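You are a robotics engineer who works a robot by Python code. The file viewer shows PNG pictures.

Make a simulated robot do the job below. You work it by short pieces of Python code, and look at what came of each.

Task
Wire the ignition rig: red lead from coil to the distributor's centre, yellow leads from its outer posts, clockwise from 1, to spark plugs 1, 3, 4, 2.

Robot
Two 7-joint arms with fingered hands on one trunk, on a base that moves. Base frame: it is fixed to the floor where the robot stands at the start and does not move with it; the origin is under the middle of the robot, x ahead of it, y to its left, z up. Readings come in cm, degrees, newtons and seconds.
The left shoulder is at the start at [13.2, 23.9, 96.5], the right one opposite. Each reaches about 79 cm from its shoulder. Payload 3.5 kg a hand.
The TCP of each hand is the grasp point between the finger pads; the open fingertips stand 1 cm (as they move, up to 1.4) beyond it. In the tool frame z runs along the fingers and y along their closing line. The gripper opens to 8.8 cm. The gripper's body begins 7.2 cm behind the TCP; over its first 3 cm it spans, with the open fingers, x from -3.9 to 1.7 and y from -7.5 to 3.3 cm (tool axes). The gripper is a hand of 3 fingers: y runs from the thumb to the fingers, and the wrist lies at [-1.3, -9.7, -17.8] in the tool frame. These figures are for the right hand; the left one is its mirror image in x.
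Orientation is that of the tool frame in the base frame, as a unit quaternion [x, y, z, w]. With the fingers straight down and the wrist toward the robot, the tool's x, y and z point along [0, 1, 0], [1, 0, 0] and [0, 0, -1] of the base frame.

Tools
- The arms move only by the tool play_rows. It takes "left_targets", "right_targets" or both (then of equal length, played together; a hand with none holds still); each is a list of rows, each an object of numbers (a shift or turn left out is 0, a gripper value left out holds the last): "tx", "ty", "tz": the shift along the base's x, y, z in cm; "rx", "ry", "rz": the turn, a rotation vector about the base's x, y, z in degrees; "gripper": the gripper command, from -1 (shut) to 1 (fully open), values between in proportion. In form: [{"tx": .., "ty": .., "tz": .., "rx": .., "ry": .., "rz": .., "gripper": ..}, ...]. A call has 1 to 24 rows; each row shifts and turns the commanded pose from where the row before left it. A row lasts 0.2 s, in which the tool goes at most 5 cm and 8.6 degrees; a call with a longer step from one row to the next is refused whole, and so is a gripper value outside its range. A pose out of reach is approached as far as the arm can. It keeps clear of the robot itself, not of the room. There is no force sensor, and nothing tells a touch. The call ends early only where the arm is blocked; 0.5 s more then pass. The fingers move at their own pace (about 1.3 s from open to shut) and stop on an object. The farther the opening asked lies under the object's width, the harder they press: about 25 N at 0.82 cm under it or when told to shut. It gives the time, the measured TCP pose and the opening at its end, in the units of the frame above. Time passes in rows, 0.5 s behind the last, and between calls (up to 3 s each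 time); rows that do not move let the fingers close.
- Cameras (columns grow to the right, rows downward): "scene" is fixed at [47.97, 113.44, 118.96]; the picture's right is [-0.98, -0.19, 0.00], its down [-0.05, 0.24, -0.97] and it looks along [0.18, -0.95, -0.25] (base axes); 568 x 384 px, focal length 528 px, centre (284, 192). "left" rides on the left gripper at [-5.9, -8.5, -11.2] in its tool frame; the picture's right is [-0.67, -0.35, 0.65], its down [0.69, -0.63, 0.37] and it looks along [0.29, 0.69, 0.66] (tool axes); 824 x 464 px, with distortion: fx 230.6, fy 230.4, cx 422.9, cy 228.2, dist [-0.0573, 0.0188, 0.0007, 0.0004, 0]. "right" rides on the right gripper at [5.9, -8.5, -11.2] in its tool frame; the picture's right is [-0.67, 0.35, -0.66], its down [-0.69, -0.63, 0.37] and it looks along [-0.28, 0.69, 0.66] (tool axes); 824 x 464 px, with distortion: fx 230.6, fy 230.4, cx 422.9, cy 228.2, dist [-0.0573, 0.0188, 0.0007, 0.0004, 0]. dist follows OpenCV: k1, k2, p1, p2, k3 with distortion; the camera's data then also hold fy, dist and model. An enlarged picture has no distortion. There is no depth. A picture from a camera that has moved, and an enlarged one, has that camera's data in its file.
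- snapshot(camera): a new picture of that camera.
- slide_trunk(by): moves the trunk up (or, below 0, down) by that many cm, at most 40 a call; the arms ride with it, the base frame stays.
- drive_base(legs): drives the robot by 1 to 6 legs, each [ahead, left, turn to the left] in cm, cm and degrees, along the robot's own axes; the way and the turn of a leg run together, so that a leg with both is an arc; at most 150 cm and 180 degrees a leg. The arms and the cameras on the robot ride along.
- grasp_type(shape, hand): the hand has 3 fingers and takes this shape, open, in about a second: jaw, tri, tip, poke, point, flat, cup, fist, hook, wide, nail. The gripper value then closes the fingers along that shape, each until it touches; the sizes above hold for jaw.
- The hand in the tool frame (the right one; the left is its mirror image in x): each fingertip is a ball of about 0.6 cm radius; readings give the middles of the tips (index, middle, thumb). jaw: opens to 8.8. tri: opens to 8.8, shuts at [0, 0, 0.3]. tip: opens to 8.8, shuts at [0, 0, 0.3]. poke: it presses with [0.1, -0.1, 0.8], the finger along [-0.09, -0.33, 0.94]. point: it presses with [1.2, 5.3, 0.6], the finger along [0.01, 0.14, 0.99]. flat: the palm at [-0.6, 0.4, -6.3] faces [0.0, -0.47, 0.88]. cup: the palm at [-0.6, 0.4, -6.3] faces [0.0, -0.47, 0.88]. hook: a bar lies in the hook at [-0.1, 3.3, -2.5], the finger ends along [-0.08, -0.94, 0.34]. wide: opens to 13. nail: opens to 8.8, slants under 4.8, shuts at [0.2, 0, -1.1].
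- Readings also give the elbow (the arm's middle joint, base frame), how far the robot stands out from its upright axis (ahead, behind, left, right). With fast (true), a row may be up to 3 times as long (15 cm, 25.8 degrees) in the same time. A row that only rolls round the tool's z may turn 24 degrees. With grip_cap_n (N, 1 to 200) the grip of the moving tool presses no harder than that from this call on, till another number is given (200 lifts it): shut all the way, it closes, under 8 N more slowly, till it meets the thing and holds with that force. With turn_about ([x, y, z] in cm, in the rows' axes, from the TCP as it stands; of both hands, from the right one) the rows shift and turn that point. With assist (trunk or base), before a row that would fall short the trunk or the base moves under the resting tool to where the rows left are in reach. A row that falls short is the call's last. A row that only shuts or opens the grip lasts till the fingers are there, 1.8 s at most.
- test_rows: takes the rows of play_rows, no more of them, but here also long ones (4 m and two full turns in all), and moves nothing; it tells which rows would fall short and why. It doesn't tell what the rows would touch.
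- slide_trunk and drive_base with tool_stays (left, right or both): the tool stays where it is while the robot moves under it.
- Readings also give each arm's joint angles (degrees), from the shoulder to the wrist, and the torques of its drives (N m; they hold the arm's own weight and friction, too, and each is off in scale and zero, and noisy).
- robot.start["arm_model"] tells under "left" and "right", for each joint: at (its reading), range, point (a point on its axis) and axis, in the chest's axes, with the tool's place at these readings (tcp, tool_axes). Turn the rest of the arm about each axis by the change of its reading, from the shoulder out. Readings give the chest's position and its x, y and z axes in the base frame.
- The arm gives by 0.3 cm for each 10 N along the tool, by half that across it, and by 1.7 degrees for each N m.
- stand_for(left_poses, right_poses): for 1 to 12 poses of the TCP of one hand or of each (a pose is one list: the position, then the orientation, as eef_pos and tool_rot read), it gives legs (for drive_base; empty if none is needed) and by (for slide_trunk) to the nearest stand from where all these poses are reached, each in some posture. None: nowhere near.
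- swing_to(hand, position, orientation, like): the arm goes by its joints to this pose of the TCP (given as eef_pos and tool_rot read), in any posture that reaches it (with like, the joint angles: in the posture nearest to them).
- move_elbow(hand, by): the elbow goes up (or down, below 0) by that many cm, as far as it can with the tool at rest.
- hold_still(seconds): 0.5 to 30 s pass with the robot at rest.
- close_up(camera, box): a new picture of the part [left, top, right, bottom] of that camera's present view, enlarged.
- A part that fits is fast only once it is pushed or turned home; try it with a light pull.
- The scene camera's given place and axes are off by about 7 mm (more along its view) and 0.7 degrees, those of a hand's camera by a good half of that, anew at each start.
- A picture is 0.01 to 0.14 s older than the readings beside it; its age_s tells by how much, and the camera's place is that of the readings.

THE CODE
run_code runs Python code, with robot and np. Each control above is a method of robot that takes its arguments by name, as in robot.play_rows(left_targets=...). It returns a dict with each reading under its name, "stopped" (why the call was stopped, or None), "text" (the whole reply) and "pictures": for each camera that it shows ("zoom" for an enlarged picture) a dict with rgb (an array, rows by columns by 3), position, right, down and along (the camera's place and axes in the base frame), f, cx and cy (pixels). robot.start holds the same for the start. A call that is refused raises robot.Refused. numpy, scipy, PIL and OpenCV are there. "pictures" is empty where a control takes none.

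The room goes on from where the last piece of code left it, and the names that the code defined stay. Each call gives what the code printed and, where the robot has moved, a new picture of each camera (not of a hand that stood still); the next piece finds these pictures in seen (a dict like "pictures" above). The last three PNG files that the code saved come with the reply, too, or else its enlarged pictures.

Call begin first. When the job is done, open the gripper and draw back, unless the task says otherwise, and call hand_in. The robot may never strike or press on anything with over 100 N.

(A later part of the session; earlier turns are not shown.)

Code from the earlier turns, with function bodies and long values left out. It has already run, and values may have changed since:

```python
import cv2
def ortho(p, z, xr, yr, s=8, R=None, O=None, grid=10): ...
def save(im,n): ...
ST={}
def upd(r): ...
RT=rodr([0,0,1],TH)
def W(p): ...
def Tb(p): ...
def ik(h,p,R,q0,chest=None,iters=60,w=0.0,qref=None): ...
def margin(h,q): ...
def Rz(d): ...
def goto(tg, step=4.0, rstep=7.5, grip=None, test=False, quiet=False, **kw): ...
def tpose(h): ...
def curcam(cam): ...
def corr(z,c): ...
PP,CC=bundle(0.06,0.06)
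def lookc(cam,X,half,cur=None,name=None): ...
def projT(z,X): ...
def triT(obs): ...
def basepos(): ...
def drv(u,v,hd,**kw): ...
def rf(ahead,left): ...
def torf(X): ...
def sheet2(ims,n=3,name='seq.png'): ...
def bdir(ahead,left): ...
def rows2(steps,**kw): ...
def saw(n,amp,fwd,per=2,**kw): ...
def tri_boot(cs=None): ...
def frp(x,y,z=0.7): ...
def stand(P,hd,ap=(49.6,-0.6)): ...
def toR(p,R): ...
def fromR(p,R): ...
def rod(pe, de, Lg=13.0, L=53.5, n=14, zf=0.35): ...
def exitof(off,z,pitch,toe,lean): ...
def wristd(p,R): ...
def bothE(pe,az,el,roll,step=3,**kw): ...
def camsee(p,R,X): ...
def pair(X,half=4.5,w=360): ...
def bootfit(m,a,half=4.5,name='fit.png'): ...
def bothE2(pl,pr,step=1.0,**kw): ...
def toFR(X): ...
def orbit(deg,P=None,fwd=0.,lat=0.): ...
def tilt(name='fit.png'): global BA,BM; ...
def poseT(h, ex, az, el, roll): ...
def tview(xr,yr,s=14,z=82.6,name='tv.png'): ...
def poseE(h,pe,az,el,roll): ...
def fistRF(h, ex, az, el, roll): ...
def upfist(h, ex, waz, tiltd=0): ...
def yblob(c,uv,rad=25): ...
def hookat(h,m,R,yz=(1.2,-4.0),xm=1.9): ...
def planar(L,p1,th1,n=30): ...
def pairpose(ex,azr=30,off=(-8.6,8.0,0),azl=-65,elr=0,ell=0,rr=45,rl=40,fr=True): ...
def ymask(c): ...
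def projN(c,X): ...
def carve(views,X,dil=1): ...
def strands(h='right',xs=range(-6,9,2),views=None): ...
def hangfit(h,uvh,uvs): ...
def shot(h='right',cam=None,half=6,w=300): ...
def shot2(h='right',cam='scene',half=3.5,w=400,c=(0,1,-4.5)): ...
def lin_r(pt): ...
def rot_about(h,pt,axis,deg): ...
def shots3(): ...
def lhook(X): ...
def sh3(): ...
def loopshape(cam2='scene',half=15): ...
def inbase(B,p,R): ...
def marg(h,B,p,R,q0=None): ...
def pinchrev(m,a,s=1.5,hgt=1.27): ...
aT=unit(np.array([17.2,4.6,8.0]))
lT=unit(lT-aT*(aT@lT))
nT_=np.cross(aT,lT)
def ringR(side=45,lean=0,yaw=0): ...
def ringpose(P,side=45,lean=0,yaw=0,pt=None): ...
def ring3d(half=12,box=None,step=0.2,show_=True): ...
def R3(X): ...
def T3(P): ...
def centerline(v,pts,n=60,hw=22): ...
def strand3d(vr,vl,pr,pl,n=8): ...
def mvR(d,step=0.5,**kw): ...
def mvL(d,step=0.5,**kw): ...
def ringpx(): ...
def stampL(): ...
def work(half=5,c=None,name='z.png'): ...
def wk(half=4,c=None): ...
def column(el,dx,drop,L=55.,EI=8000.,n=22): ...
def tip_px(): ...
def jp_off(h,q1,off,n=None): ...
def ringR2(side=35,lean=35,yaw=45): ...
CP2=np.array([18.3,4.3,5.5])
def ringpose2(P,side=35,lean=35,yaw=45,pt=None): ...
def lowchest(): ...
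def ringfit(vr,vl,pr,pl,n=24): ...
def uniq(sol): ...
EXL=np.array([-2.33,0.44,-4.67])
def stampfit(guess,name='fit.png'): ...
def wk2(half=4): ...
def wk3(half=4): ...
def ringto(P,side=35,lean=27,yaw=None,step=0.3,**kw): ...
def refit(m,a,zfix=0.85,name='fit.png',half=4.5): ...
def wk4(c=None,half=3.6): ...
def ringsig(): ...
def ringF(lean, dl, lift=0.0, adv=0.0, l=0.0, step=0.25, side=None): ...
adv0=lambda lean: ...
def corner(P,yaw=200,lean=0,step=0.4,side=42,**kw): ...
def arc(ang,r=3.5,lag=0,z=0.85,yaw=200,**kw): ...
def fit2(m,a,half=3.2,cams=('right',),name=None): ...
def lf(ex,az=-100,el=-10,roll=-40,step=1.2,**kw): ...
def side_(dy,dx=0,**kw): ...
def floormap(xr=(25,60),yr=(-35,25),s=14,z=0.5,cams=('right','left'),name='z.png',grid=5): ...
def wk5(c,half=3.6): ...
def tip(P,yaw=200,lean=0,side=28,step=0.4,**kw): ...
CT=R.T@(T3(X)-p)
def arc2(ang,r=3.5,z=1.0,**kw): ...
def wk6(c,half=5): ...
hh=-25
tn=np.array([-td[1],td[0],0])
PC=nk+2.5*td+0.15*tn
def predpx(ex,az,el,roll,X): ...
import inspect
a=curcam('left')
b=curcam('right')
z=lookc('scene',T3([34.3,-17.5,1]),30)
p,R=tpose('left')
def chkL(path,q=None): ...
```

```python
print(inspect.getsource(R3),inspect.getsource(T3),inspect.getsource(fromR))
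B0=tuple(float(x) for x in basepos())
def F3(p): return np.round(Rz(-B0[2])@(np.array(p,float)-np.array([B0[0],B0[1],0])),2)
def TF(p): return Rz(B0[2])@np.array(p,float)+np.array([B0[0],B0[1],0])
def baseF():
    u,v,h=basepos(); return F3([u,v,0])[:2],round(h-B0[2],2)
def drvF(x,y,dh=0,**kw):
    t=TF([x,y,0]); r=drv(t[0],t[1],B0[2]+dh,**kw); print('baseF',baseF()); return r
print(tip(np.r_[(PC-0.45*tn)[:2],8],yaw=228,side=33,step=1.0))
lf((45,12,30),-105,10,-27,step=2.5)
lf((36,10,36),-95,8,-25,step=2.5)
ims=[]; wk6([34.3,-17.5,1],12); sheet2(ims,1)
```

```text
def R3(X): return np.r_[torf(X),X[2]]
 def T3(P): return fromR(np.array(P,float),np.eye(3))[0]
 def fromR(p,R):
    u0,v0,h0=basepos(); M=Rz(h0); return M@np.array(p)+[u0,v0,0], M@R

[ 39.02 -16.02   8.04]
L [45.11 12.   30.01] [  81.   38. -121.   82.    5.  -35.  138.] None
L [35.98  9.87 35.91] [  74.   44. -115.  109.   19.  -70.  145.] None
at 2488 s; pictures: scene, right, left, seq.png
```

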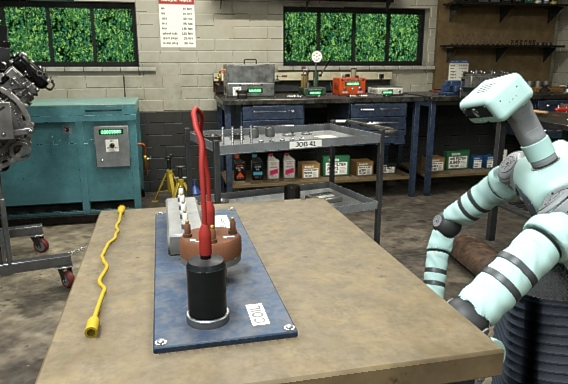

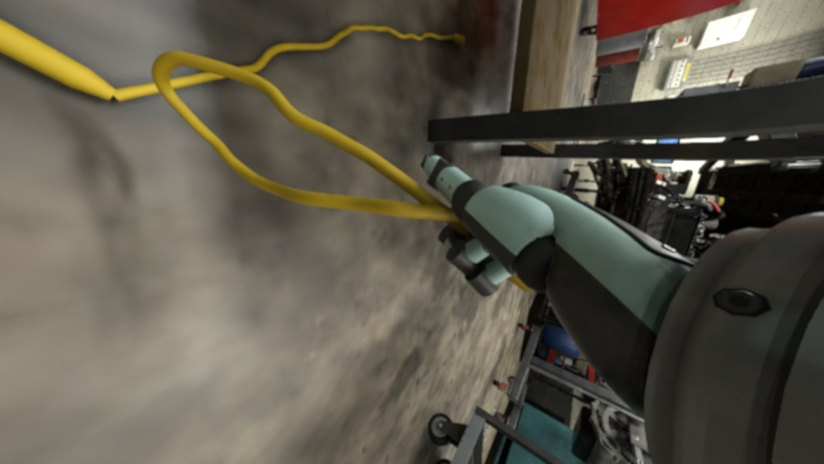

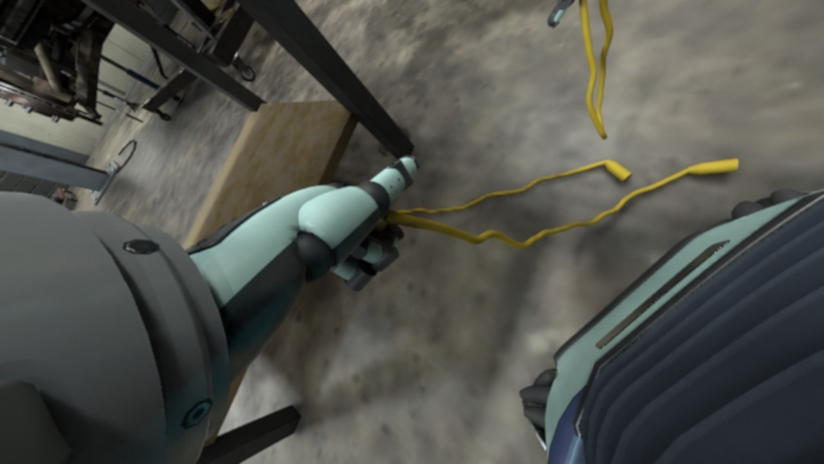

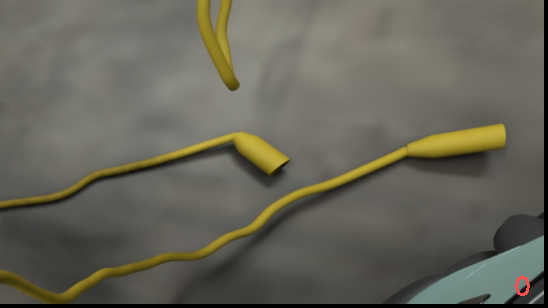

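```python
drvF(-4,0)
r=robot.slide_trunk(by=22); upd(r); print(r['stopped'],ST['chest position'])
p,R=tpose('left'); print('L',F3(p+R@EXL),np.round(ST['left_joint angles']))
p,R=tpose('right'); print('R',F3(p+R@CT),np.round(ST['right_joint angles']))
```

```text
base [-21.3 -13.8 -25.3] None
baseF (array([-4.4 ,  0.19]), 0.2)
None [-8.2, -21.51, 104.56]
L [31.91 10.03 48.71] [  66.   33. -120.   90.   19.  -51.  141.]
R [ 34.87 -16.03  20.77] [  52.   19. -108.   30.  -22.  -19.   87.]
at 2495 s; pictures: scene, right, left
```

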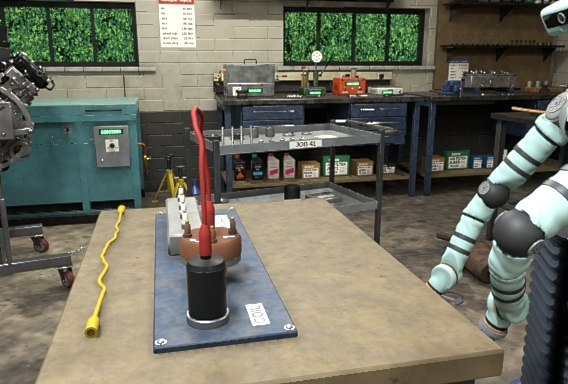

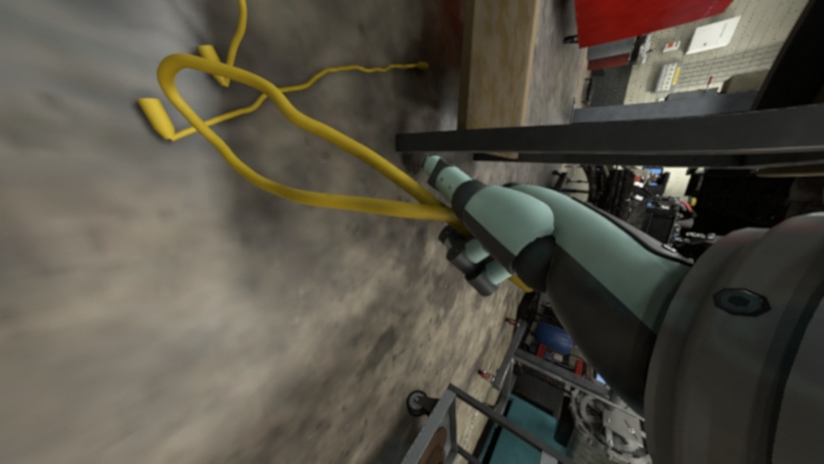

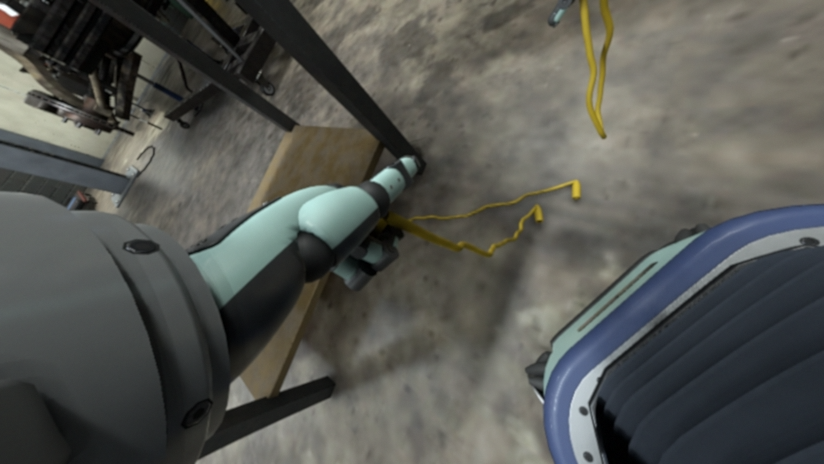

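```python
def lfF(ex,az=-95,el=8,roll=-25,step=2.0,**kw):
    p,R=poseE('left',[0,0,0],0,el,roll); M=Rz(az); p=np.array(ex,float)+M@p; R=M@R
    goto({'left':(TF(p),Rz(B0[2])@R)},step=step,rstep=3,quiet=True,**kw)
    p,R=tpose('left'); print('L',F3(p+R@EXL),np.round(ST['left_joint angles']),ST['stopped'])
lfF((31,10,56))
drvF(-4,-32)
robot.hold_still(seconds=1.5)
def mapF(xr=(20,55),yr=(-55,15),s=10,z=0.4,cams=('left',),name='z.png',grid=5):
    o=[]
    for k in cams:
        c=corr(curcam(k),CC[k]); o.append(ortho(c,z,xr,yr,s,R=RT@Rz(B0[2]),O=W([B0[0],B0[1],0]),grid=grid))
    save(np.vstack(o),name)
mapF(cams=('left','right'))
```

```text
L [31.04  9.97 56.31] [  74.   41. -119.  109.   26.  -62.  143.] None
base [-34.7 -43.5 -25.3] None
baseF (array([ -3.68, -32.34]), 0.2)
at 2503 s; pictures: scene, right, left, z.png
```

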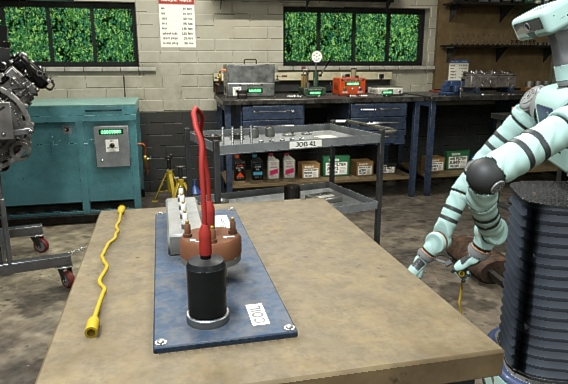

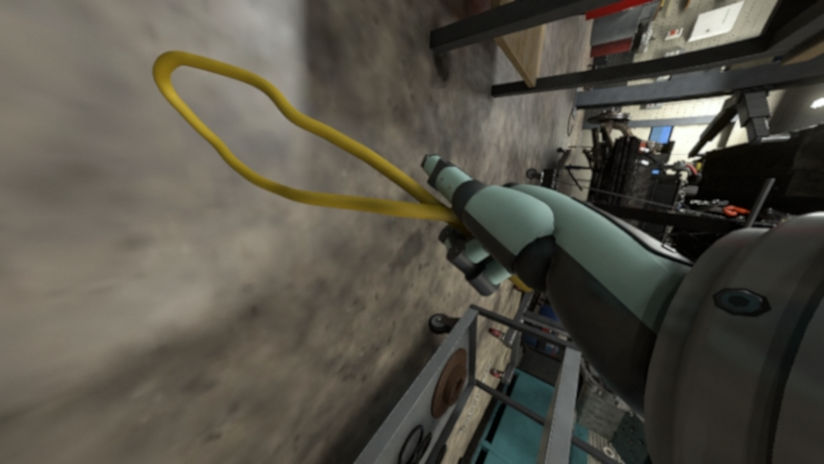

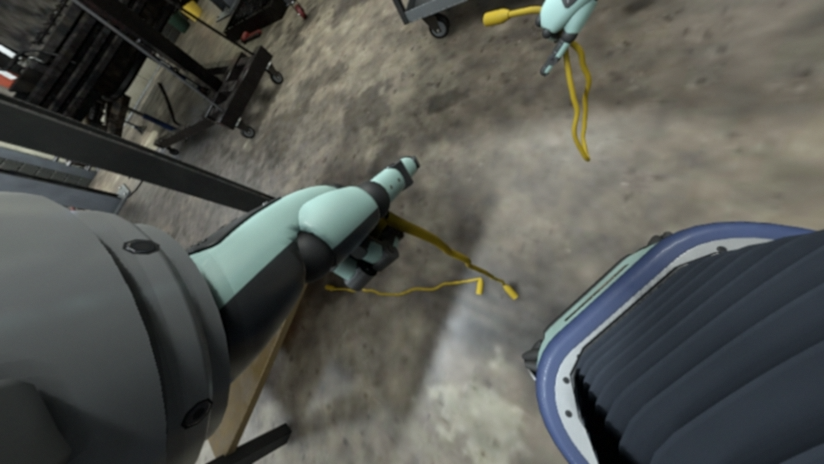

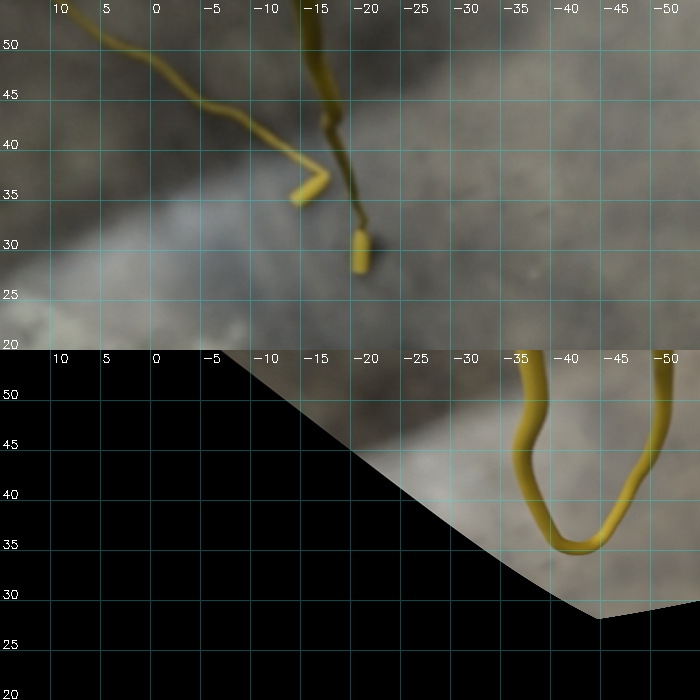

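```python
lfF((31,-28,60))
drvF(-4,-50)
robot.hold_still(seconds=2)
p,R=tpose('left'); print('L',F3(p+R@EXL))
mapF(cams=('left',),yr=(-65,5))
```

```text
L [ 31.07 -27.99  60.07] [  77.   35. -115.  114.   38.  -72.  144.] None
base [-42.8 -59.6 -25.3] None
baseF (array([ -4.1 , -50.37]), 0.2)
L [ 30.8  -46.39  60.01]
at 2508 s; pictures: scene, right, left, z.png
```

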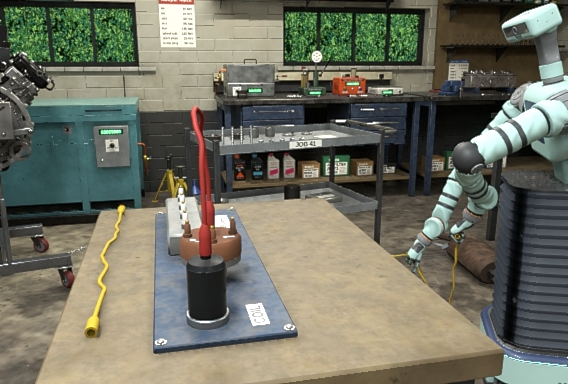

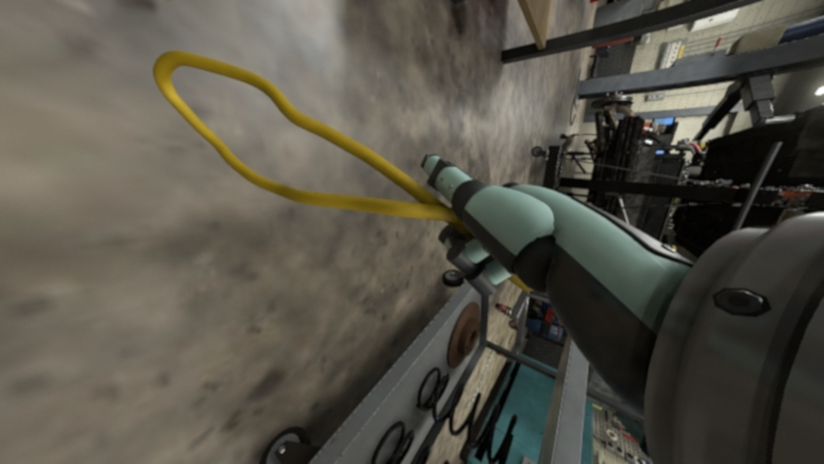

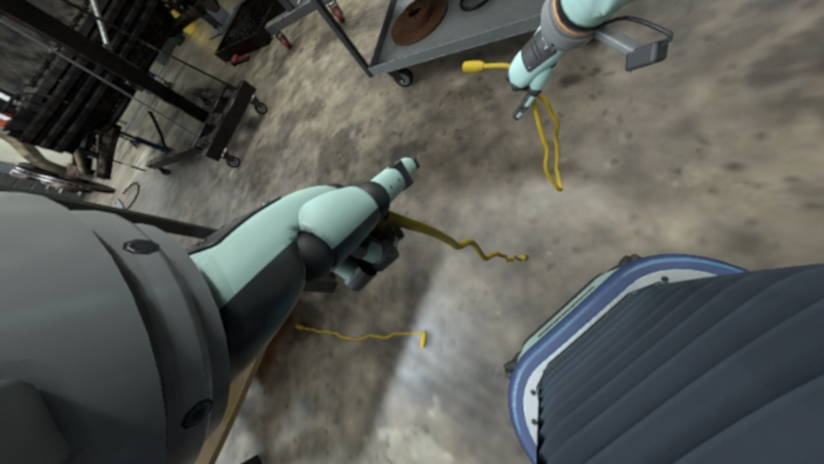

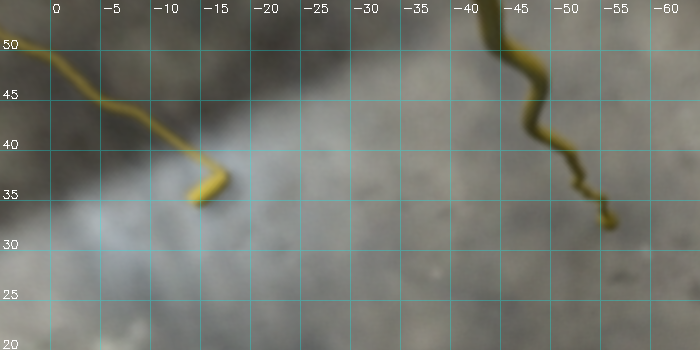

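```python
lfF((31.5,-30,48),-92,5,-28)
r=robot.slide_trunk(by=-25); upd(r); print(r['stopped'],ST['chest position'])
p,R=tpose('left'); print('L',F3(p+R@EXL)); p,R=tpose('right'); print('R',F3(p+R@CT))
drvF(-4,-30)
mapF(cams=('left',),yr=(-65,5))
```

```text
L [ 31.39 -30.24  47.91] [  59.   47. -118.   93.    6.  -50.  143.] None
None [-2.64, -72.21, 88.56]
L [ 31.64 -29.89  35.2 ]
R [ 35.2  -66.79   7.98]
base [-34.  -41.6 -25.2] None
baseF (array([ -3.85, -30.3 ]), 0.3)
at 2519 s; pictures: scene, right, left, z.png
```

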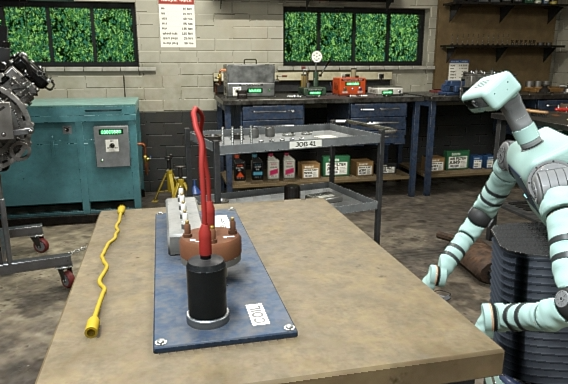

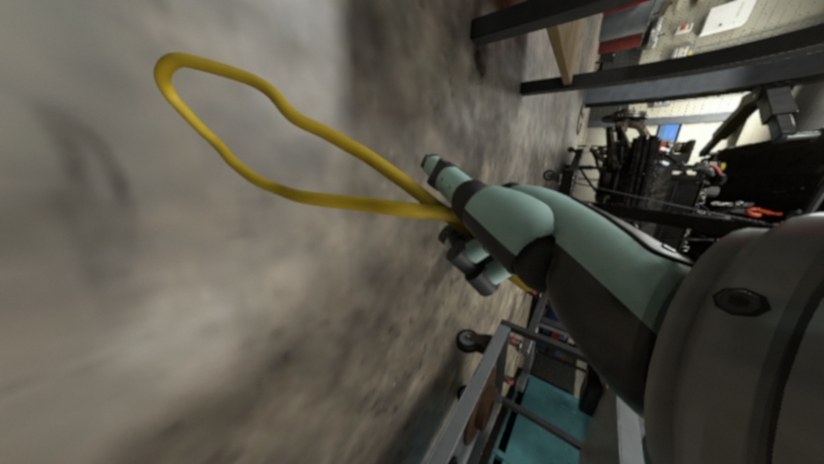

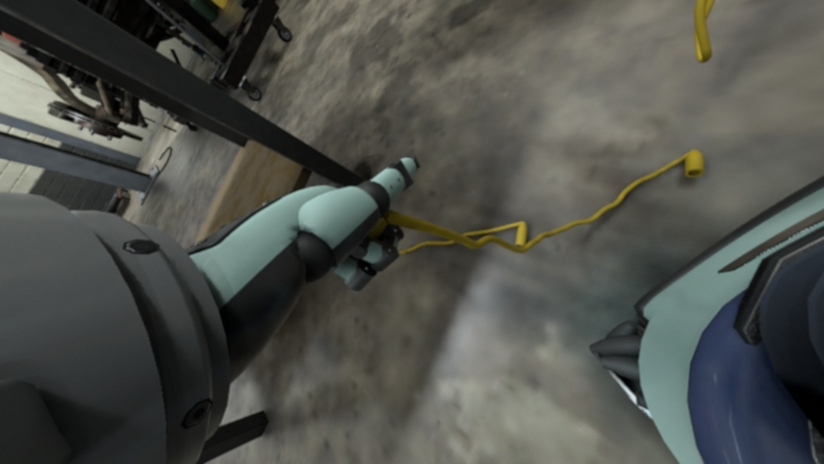

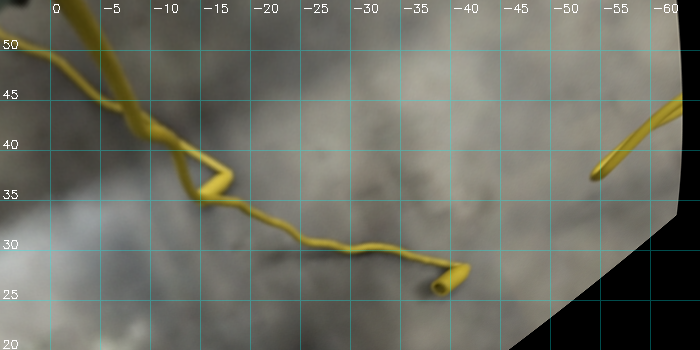

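```python
lfF((32.5,-3,25),-92,5,-35,step=1.5)
drvF(-4,-24)
p,R=tpose('left'); print('L',F3(p+R@EXL))
mapF(cams=('left',),xr=(20,50),yr=(-50,10),s=13)
ims=[]
def wkF(c,half=5,cam='left'):
    b=lookc(cam,TF(c),half); ims.append(cv2.resize(b['rgb'],None,fx=0.66,fy=0.66,interpolation=cv2.INTER_AREA)); return b
```

```text
L [32.53 -2.9  24.95] [ 16.  41. -41.  77. -17. -22.  86.] None
base [-31.3 -35.6 -25.7] None
baseF (array([ -4.04, -23.75]), -0.2)
L [32.44  3.38 24.78]
at 2525 s; pictures: scene, right, left, z.png
```

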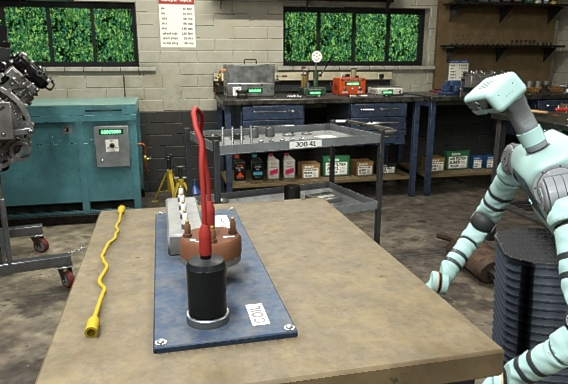

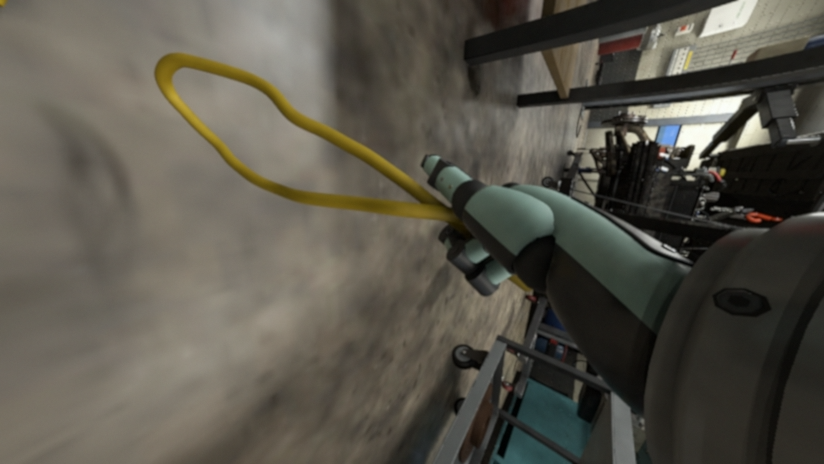

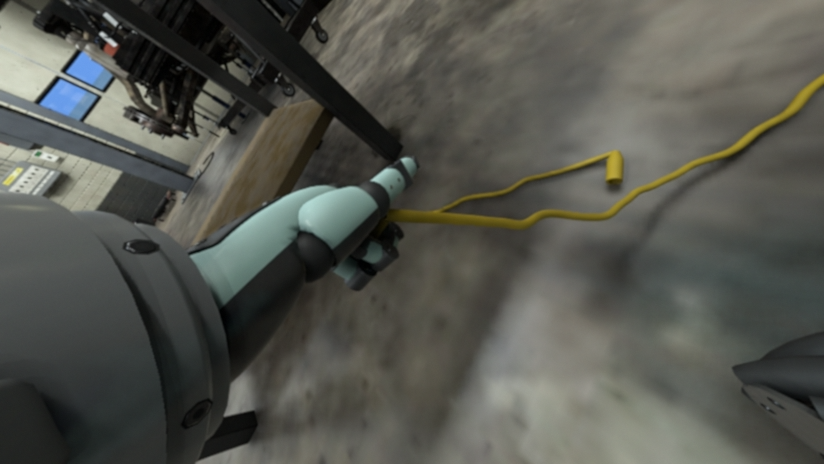

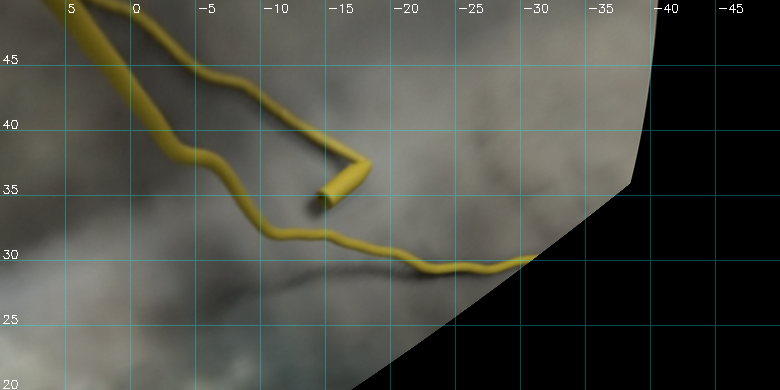

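```python
def poseLF(ex,az,el,roll):
    p,R=poseE('left',[0,0,0],0,el,roll); M=Rz(az); p=np.array(ex,float)+M@p; R=M@R
    return TF(p),Rz(B0[2])@R
def poseRF(P,yaw=228,side=33,lean=0,pt=None):
    R=ringR2(side,lean,yaw); p=np.array(P,float)-R@(CT if pt is None else pt)
    return TF(p),Rz(B0[2])@R
def BF(x,y,dh=0):
    t=TF([x,y,0]); return (t[0],t[1],B0[2]+dh)
qR=[52,19,-108,30,-22,-19,87]; qL=[68,28,-105,50,-26,-10,125]
for b in [(0,0),(0,-5),(0,-10),(1,-8)]:
    B=BF(*b); print(b)
    print('  R',marg('right',B,*poseRF([38.7,-16,0.1]),q0=qR))
    for ex,az,el,roll in [((34,4,22),-95,3,-35),((42,5,21),-108,3,-33),((47,10,21),-115,8,-30),((51,13,23),-118,12,-27)]:
        print('  L',ex,marg('left',B,*poseLF(ex,az,el,roll),q0=qL))
```

```text
(0, 0)
  R ([46, 20, -56, 33, -52, -15, 62], np.float64(0.0), 31)
  L (34, 4, 22) ([20, 6, -41, 62, -35, -37, 86], np.float64(0.0), 29)
  L (42, 5, 21) ([39, 13, -52, 50, -10, -29, 69], np.float64(0.0), 36)
  L (47, 10, 21) ([54, 21, -74, 40, 32, -12, 45], np.float64(0.0), 38)
  L (51, 13, 23) ([70, 23, -112, 33, -2, 8, 106], np.float64(0.0), 31)
(0, -5)
  R ([48, 14, -58, 30, -45, -20, 58], np.float64(0.0), 28)
  L (34, 4, 22) ([17, 12, -37, 67, -31, -33, 79], np.float64(0.0), 35)
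  L (42, 5, 21) ([36, 20, -52, 55, -6, -26, 65], np.float64(0.0), 43)
  L (47, 10, 21) ([56, 27, -84, 42, 27, -6, 56], np.float64(0.0), 40)
  L (51, 13, 23) ([65, 28, -101, 33, -18, 13, 107], np.float64(0.0), 31)
(0, -10)
  R ([53, 5, -61, 18, -50, -20, 67], np.float64(0.0), 16)
  L (34, 4, 22) ([15, 17, -35, 70, -27, -28, 74], np.float64(0.0), 40)
  L (42, 5, 21) ([35, 26, -52, 57, -3, -22, 63], np.float64(0.0), 49)
  L (47, 10, 21) ([56, 32, -88, 41, 9, 1, 73], np.float64(0.0), 39)
  L (51, 13, 23) ([60, 30, -83, 27, -38, 23, 105], np.float64(0.0), 25)
(1, -8)
  R ([48, 11, -60, 30, -42, -23, 57], np.float64(0.0), 28)
  L (34, 4, 22) ([14, 15, -35, 69, -31, -30, 77], np.float64(0.0), 38)
  L (42, 5, 21) ([34, 24, -51, 58, -6, -24, 65], np.float64(0.0), 47)
  L (47, 10, 21) ([54, 31, -84, 45, 18, -4, 62], np.float64(0.0), 43)
  L (51, 13, 23) ([63, 32, -97, 35, -19, 14, 104], np.float64(0.0), 33)
at 2525 s; pictures: none, as the robot has not moved
```

```python
drvF(-1.5,-12,tool_stays='left')
print(np.round(ST['left_joint angles']))
drvF(0,-3,tool_stays='left')
p,R=tpose('left'); print('L',F3(p+R@EXL),np.round(ST['left_joint angles'])); p,R=tpose('right'); print('R',F3(p+R@CT),np.round(ST['right_joint angles']))
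mapF(cams=('left','right'),xr=(22,48),yr=(-48,5),s=14)
```

```text
base [-23.9 -25.8 -25.7] None
baseF (array([ -1.58, -11.71]), -0.2)
[ 14.  27. -42.  81. -21. -36.  86.]
base [-19.2 -19.6 -25.2] None
baseF (array([ 0.03, -4.07]), 0.3)
L [32.55  3.54 24.81] [ 15.  16. -44.  78. -26. -42.  87.]
R [ 39.11 -20.82   7.89] [ 39.  36. -54.  72.  -6. -35.  27.]
at 2531 s; pictures: scene, right, z.png
```

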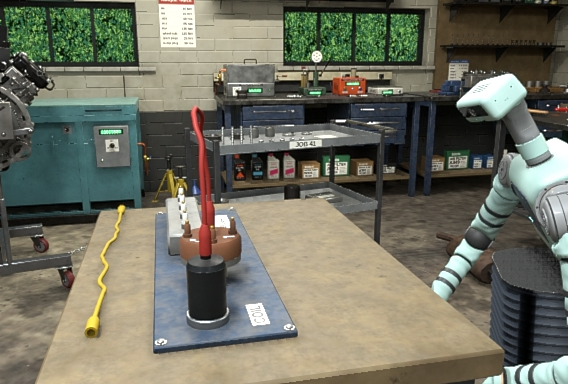

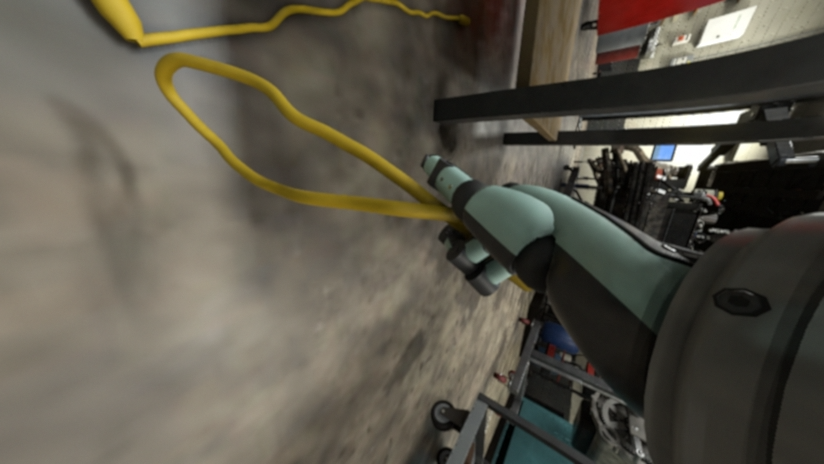

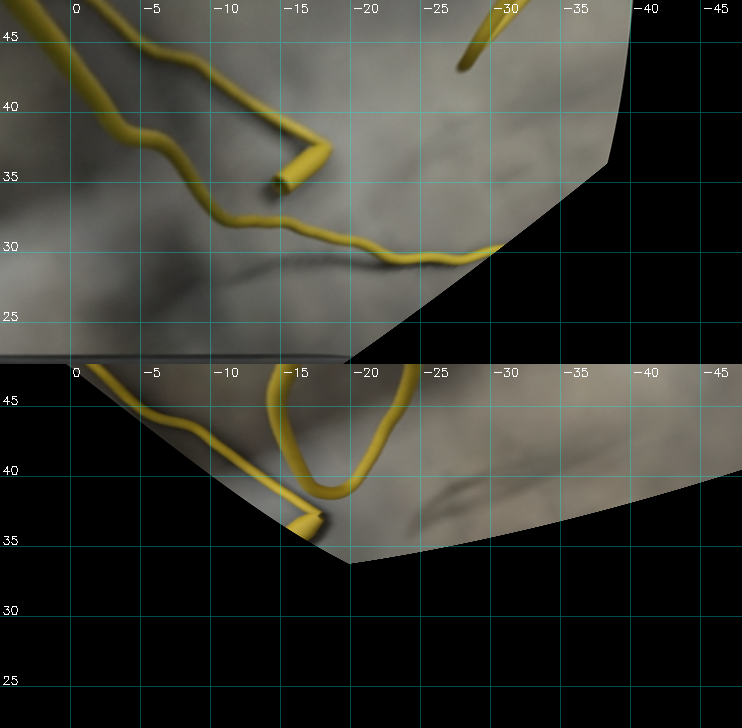

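```python
OFFN=1.3
def tipF(P,yaw=228,side=33,lean=0,step=0.5,off=None,**kw):
    off=OFFN if off is None else off
    n=np.array([np.cos(np.radians(yaw)),np.sin(np.radians(yaw)),0])
    pr,Rr=poseRF(np.array(P,float)-off*n,yaw,side,lean); goto({'right':(pr,Rr)},step=step,rstep=3,quiet=True,**kw)
    p,R=tpose('right'); return F3(p+R@CT)+off*n, np.round(ST['right_joint angles']), ST['stopped']
nk=np.array([37.2,-17.9])
def arcF(ang,r=3.3,z=1.0,**kw):
    t=np.radians(ang); return tipF([nk[0]+r*np.cos(t),nk[1]+r*np.sin(t),z],**kw)
print(arcF(88,3.6,4,yaw=200,side=30,step=1.0))
print(arcF(88,3.6,1.6,yaw=200,side=30))
ims=[]; wkF([36.5,-15.5,1],6); wkF([36.5,-15.5,1],6,'right'); sheet2(ims,2)
```

```text
(array([ 37.34, -14.22,   3.96]), array([ 31.,  15., -39.,  62., -24., -55.,  51.]), None)
(array([ 37.39, -14.29,   1.63]), array([ 34.,  13., -40.,  51., -30., -50.,  56.]), None)
at 2535 s; pictures: scene, right, seq.png
```

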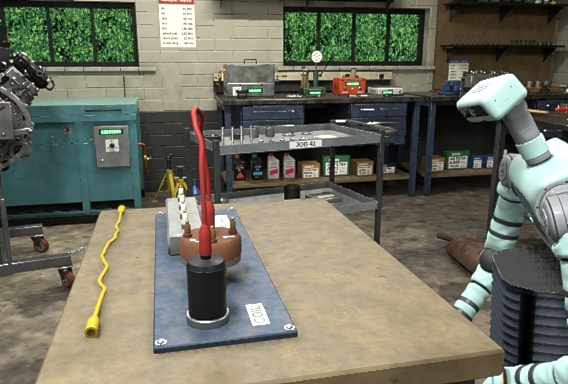

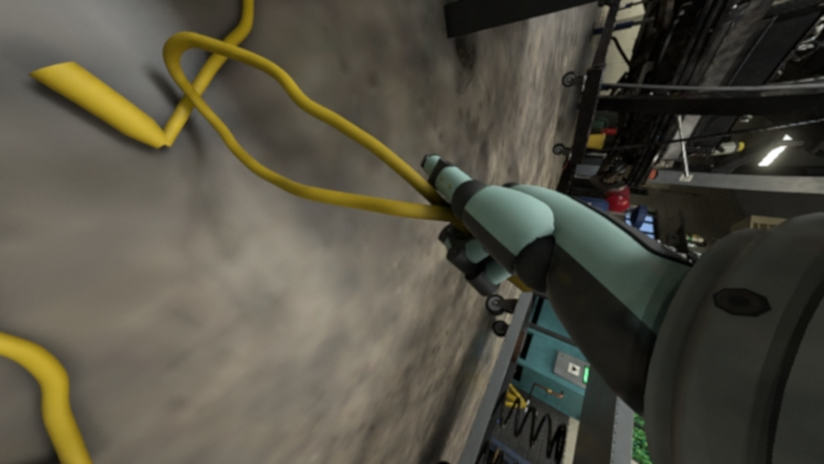

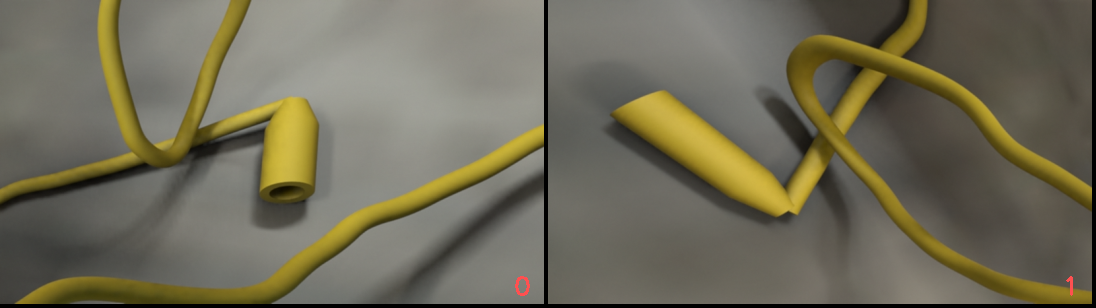

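```python
a=lookc('left',TF([36.5,-15.5,1]),6); b=lookc('right',TF([36.5,-15.5,1]),6)
def triF(pa,pb,A=None,Bc=None,sc=1/0.66,offb=548):
    X,e=triT([(a if A is None else A,np.array(pa)*sc),(b if Bc is None else Bc,(np.array(pb)-[offb,0])*sc)]); return F3(X),np.round(e,2)
print('tip',triF((163,158),(803,55)))
print('neck',triF((295,100),(790,208)))
print('mouth',triF((287,191),(638,103)))
def projF(c,P): return projT(c,TF(P))
save(np.vstack([a['rgb'],b['rgb']]),'z1.png')
```

```text
tip (array([ 38.25, -12.47,   3.36]), array([0.25, 0.25]))
neck (array([ 37.14, -17.83,   1.45]), array([0.11, 0.11]))
mouth (array([ 34.49, -14.68,   1.18]), array([0.02, 0.02]))
at 2535 s; pictures: z1.png
```

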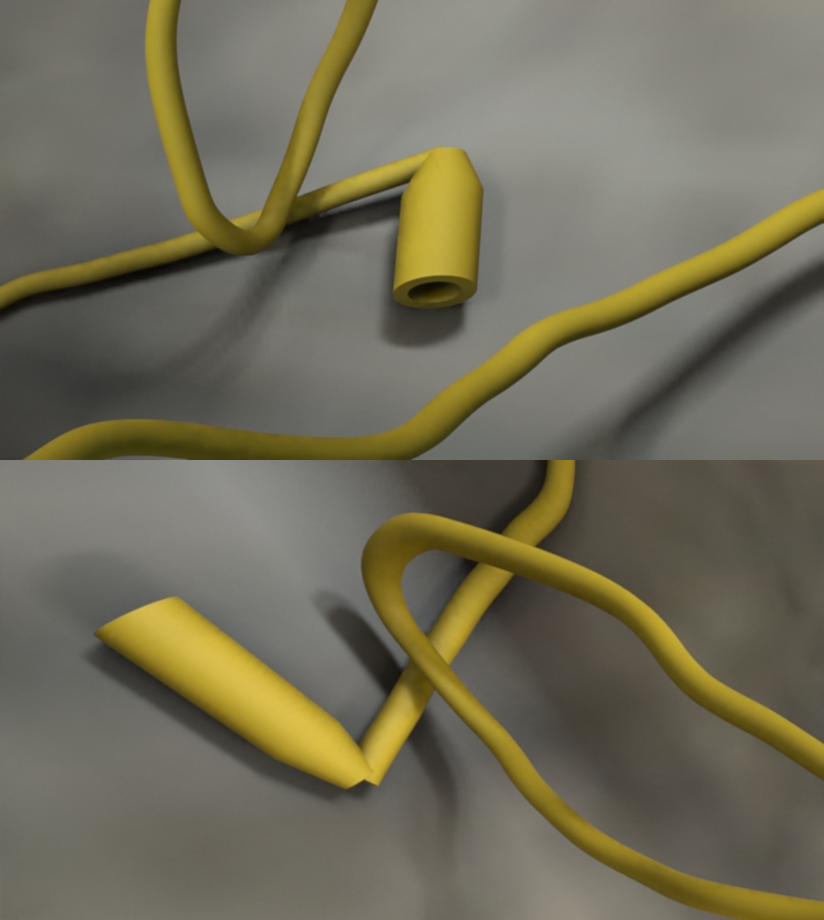

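```python
robot.hold_still(seconds=1)
l=robot.snapshot(camera='left')['pictures']['left']; r_=robot.snapshot(camera='right')['pictures']['right']
save(np.vstack([l['rgb'],r_['rgb']]),'z1.png')
p,R=tpose('right'); print(F3(p),np.round(Rz(-B0[2])@R,2)); print(ST['right_gripper_width'])
```

```text
[ 44.72 -25.05  17.37] [[-0.45  0.89  0.05]
 [ 0.7   0.39 -0.59]
 [-0.55 -0.23 -0.8 ]]
0.0
at 2536 s; pictures: scene, z1.png
```

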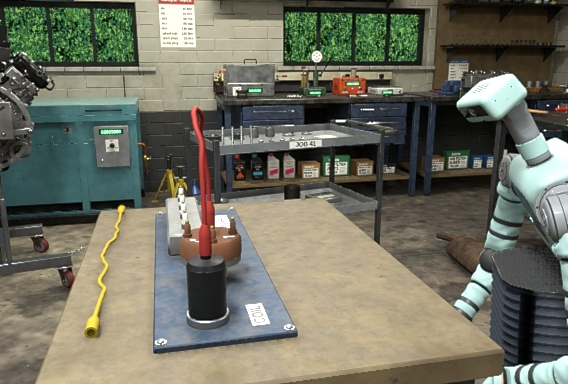

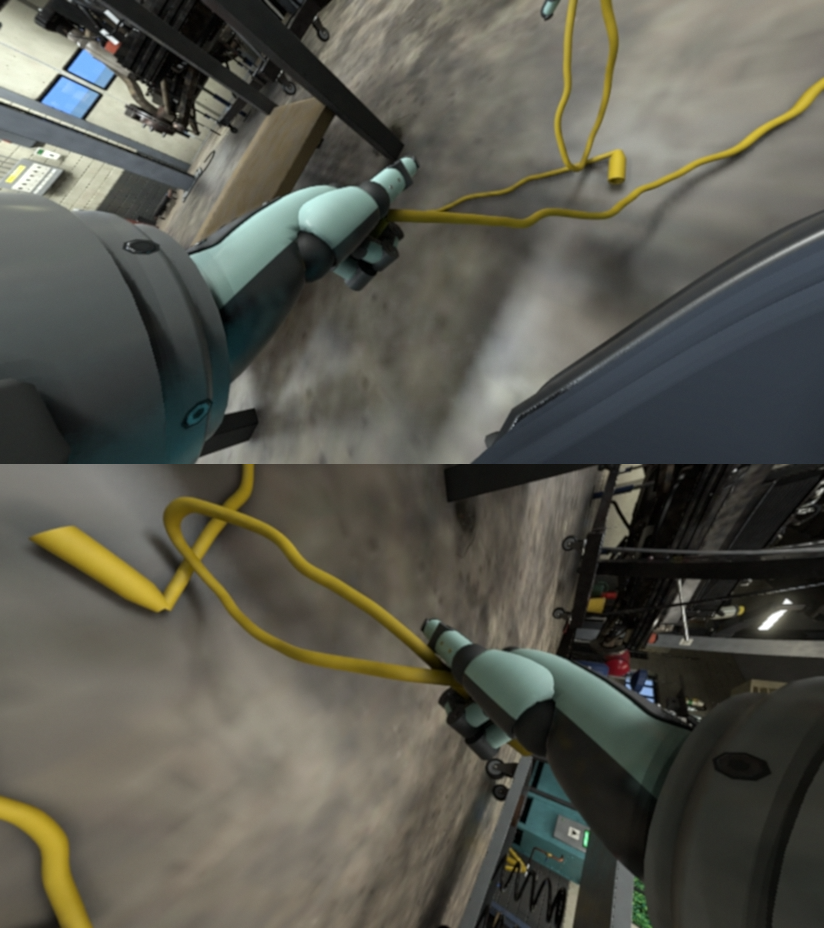

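```python
o=[]
for i in range(6):
    r=robot.hold_still(seconds=0.5); upd(r)
    im=robot.snapshot(camera='right')['pictures']['right']['rgb']
    o.append(np.ascontiguousarray(im[0:300,100:560]))
sheet2(o,3)
print({k:ST[k] for k in ST if 'right' in k})
```

```text
{'right_eef_pos': [34.18, -48.01, 17.2], 'right_tool_rot': [0.504, 0.806, -0.255, 0.178], 'right_gripper_width': 0.0, 'right_shape': 'hook', 'right_fingertips': [[0.63, 0.01, -5.41], [-0.84, -0.23, -5.67], [4.2, 3.99, -3.48]], 'right_joint angles': [34.6, 12.7, -40.5, 50.7, -29.6, -49.5, 56.6], 'right_joint torques': [4.53, -0.32, 0.46, 4.04, -0.2, -0.04, 0.08], 'right_elbow': [10.27, -53.44, 56.03], "right joints allow a turn about the tool's z of": [30.0, -80.0], 'the right hand was carried 1.6 cm aside': '', 'right hand out of reach, approached as far as the arm can': 'row 1'}
at 2539 s; pictures: scene, seq.png
```

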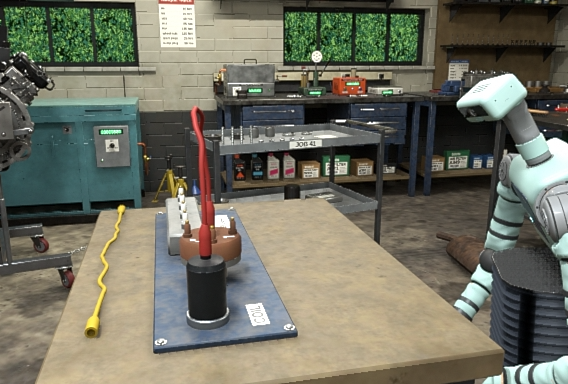

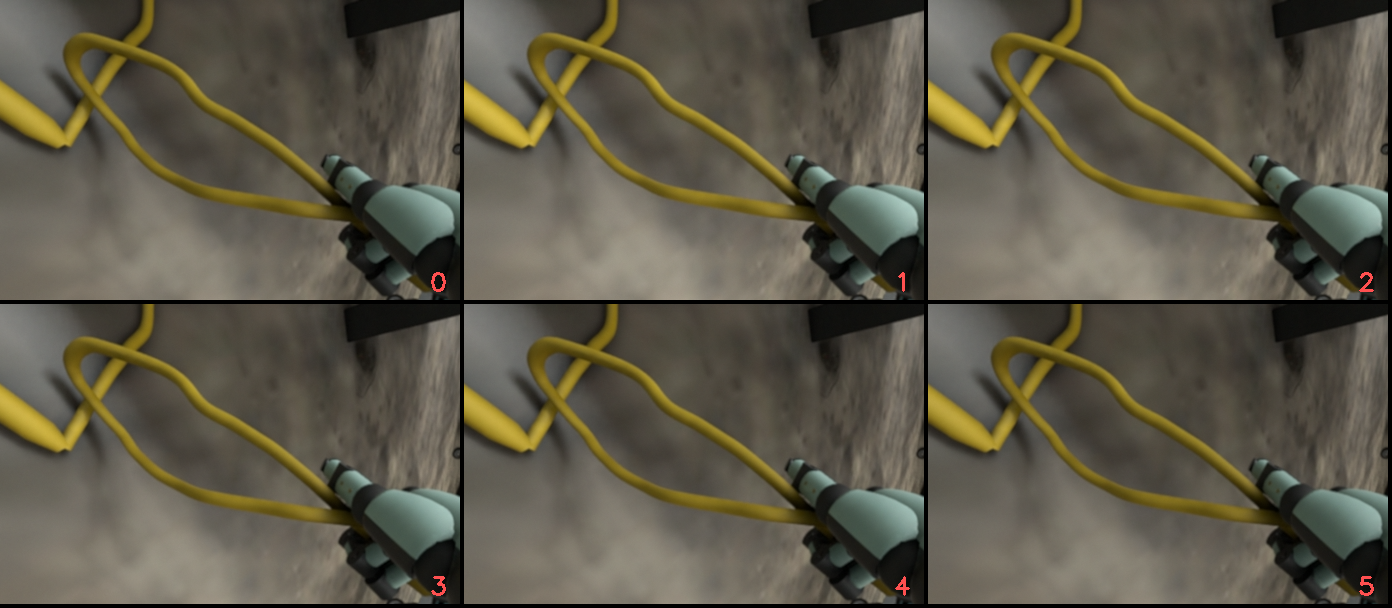

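```python
a=lookc('left',TF([38.5,-14.5,5]),8); b=lookc('right',TF([38.5,-14.5,5]),8)
save(np.vstack([a['rgb'],b['rgb']]),'z1.png')
print(CT,aT,lT,nT_,CP2)
```

```text
[19.25  2.63  5.73] [0.88 0.24 0.41] [-0.43  0.06  0.9 ] [ 0.19 -0.97  0.16] [18.3  4.3  5.5]
at 2539 s; pictures: z1.png
```

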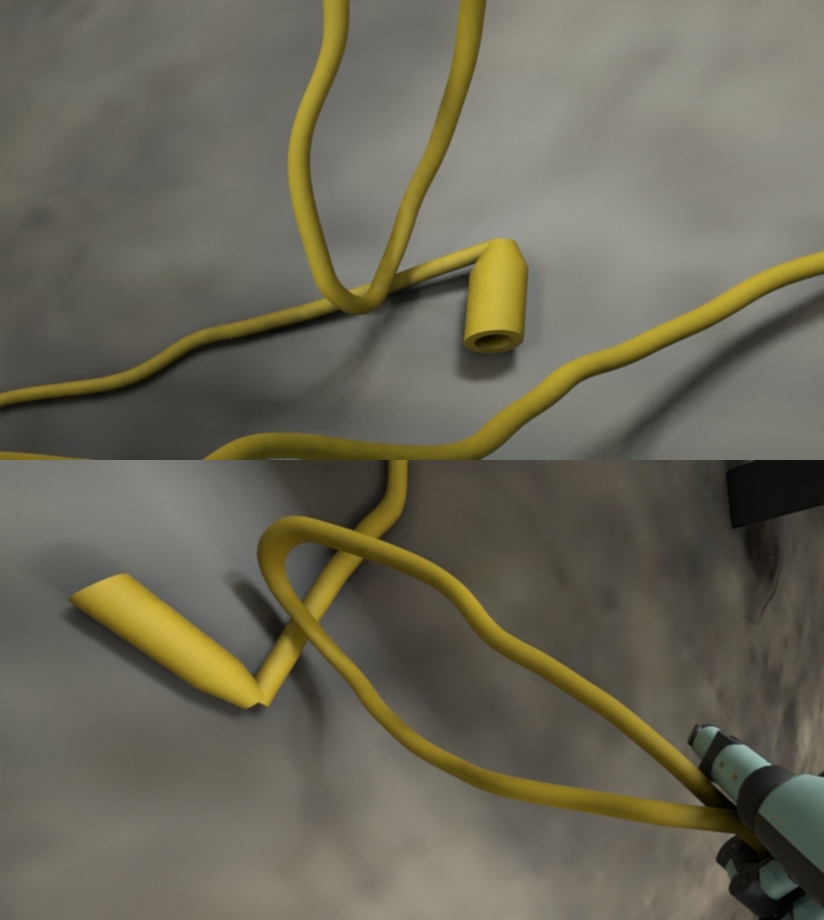

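```python
pr=[(560,215),(495,175),(450,125),(380,90),(300,68),(275,90),(283,130),(320,180),(365,230),(420,285),(500,325)]
pl=[(337,5),(330,60),(303,120),(299,180),(312,250),(335,292),(360,303),(380,283),(402,235),(422,180),(450,115),(470,35)]
X=ringfit(b,a,pr,pl,30)
p,R=tpose('right')
for x in X:
    t=T3(x[:3]); print(F3(t),round(x[3],2),np.round(R.T@(t-p),2))
```

```text
[ 43.25 -16.42  12.35] 1.01 [ 9.34  3.14 -1.19]
[ 42.46 -16.13  12.43] 0.46 [ 9.86  2.52 -1.45]
[ 41.77 -15.91  12.4 ] 0.01 [10.34  2.01 -1.6 ]
[ 41.51 -15.58  11.76] 0.01 [11.04  2.06 -1.29]
[ 41.45 -15.08  10.94] 0.01 [11.87  2.39 -0.92]
[ 41.46 -14.47  10.16] 0.01 [12.72  2.81 -0.66]
[ 41.37 -13.92   9.43] 0.01 [13.55  3.13 -0.4 ]
[ 41.17 -13.49   8.65] 0.03 [14.36  3.3  -0.03]
[ 40.87 -13.17   7.94] 0.04 [15.11  3.32  0.34]
[ 40.55 -12.9    7.21] 0.0 [15.85  3.31  0.76]
[ 39.43 -12.29   5.17] 0.02 [17.9   3.02  1.99]
[ 39.03 -12.16   4.41] 0.01 [18.58  2.89  2.5 ]
[ 38.61 -12.4    3.32] 0.04 [19.19  2.68  3.5 ]
[ 38.37 -13.03   2.71] 0.04 [19.19  2.36  4.35]
[ 38.48 -13.69   2.35] 0.03 [18.87  2.28  5.04]
[ 38.56 -14.39   3.08] 0.01 [17.94  1.91  4.86]
[ 39.16 -15.48   2.93] 0.01 [16.98  2.05  5.65]
[ 39.46 -16.06   3.18] 0.01 [16.3   2.03  5.81]
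[ 39.29 -16.74   5.36] 0.0 [14.71  1.1   4.45]
[ 39.4  -17.38   6.05] 0.0 [13.83  0.79  4.27]
[ 39.88 -18.03   5.49] 0.0 [13.46  1.09  5.12]
[ 39.97 -18.58   6.64] 0.0 [12.41  0.69  4.53]
[ 40.1  -19.06   7.76] 0.01 [11.4   0.36  3.91]
[ 40.47 -19.46   8.37] 0.09 [10.61  0.39  3.67]
[ 41.43 -20.     7.68] 0.53 [10.18  1.18  4.6 ]
[ 42.52 -20.62   6.99] 1.07 [9.62 2.07 5.58]
[ 43.68 -21.12   6.63] 1.83 [8.93 2.99 6.22]
at 2539 s; pictures: none, as the robot has not moved
```

```python
CT=np.array([19.2,2.4,5.1]); OFFN=0.0
ims=[]
print(arcF(92,3.4,2.0,yaw=200,side=30))
print(arcF(92,3.4,0.9,yaw=200,side=30)); wkF([35.5,-16.5,1],6)
print(arcF(115,3.4,0.9,yaw=212,side=30)); wkF([35.5,-16.5,1],6)
print(arcF(135,3.4,0.9,yaw=225,side=30)); wkF([35.5,-16.5,1],6); wkF([35.5,-16.5,1],6,'right')
sheet2(ims,2)
```

```text
(array([ 37.11, -14.67,   2.11]), array([ 32.,  14., -40.,  54., -30., -50.,  57.]), None)
(array([ 37.01, -14.55,   0.73]), array([ 35.,  12., -41.,  47., -34., -47.,  61.]), None)
(array([ 35.84, -14.76,   1.  ]), array([ 35.,  16., -47.,  49., -36., -40.,  55.]), None)
(array([ 34.85, -15.53,   0.84]), array([ 38.,  18., -55.,  48., -38., -34.,  52.]), None)
at 2545 s; pictures: scene, right, seq.png
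```

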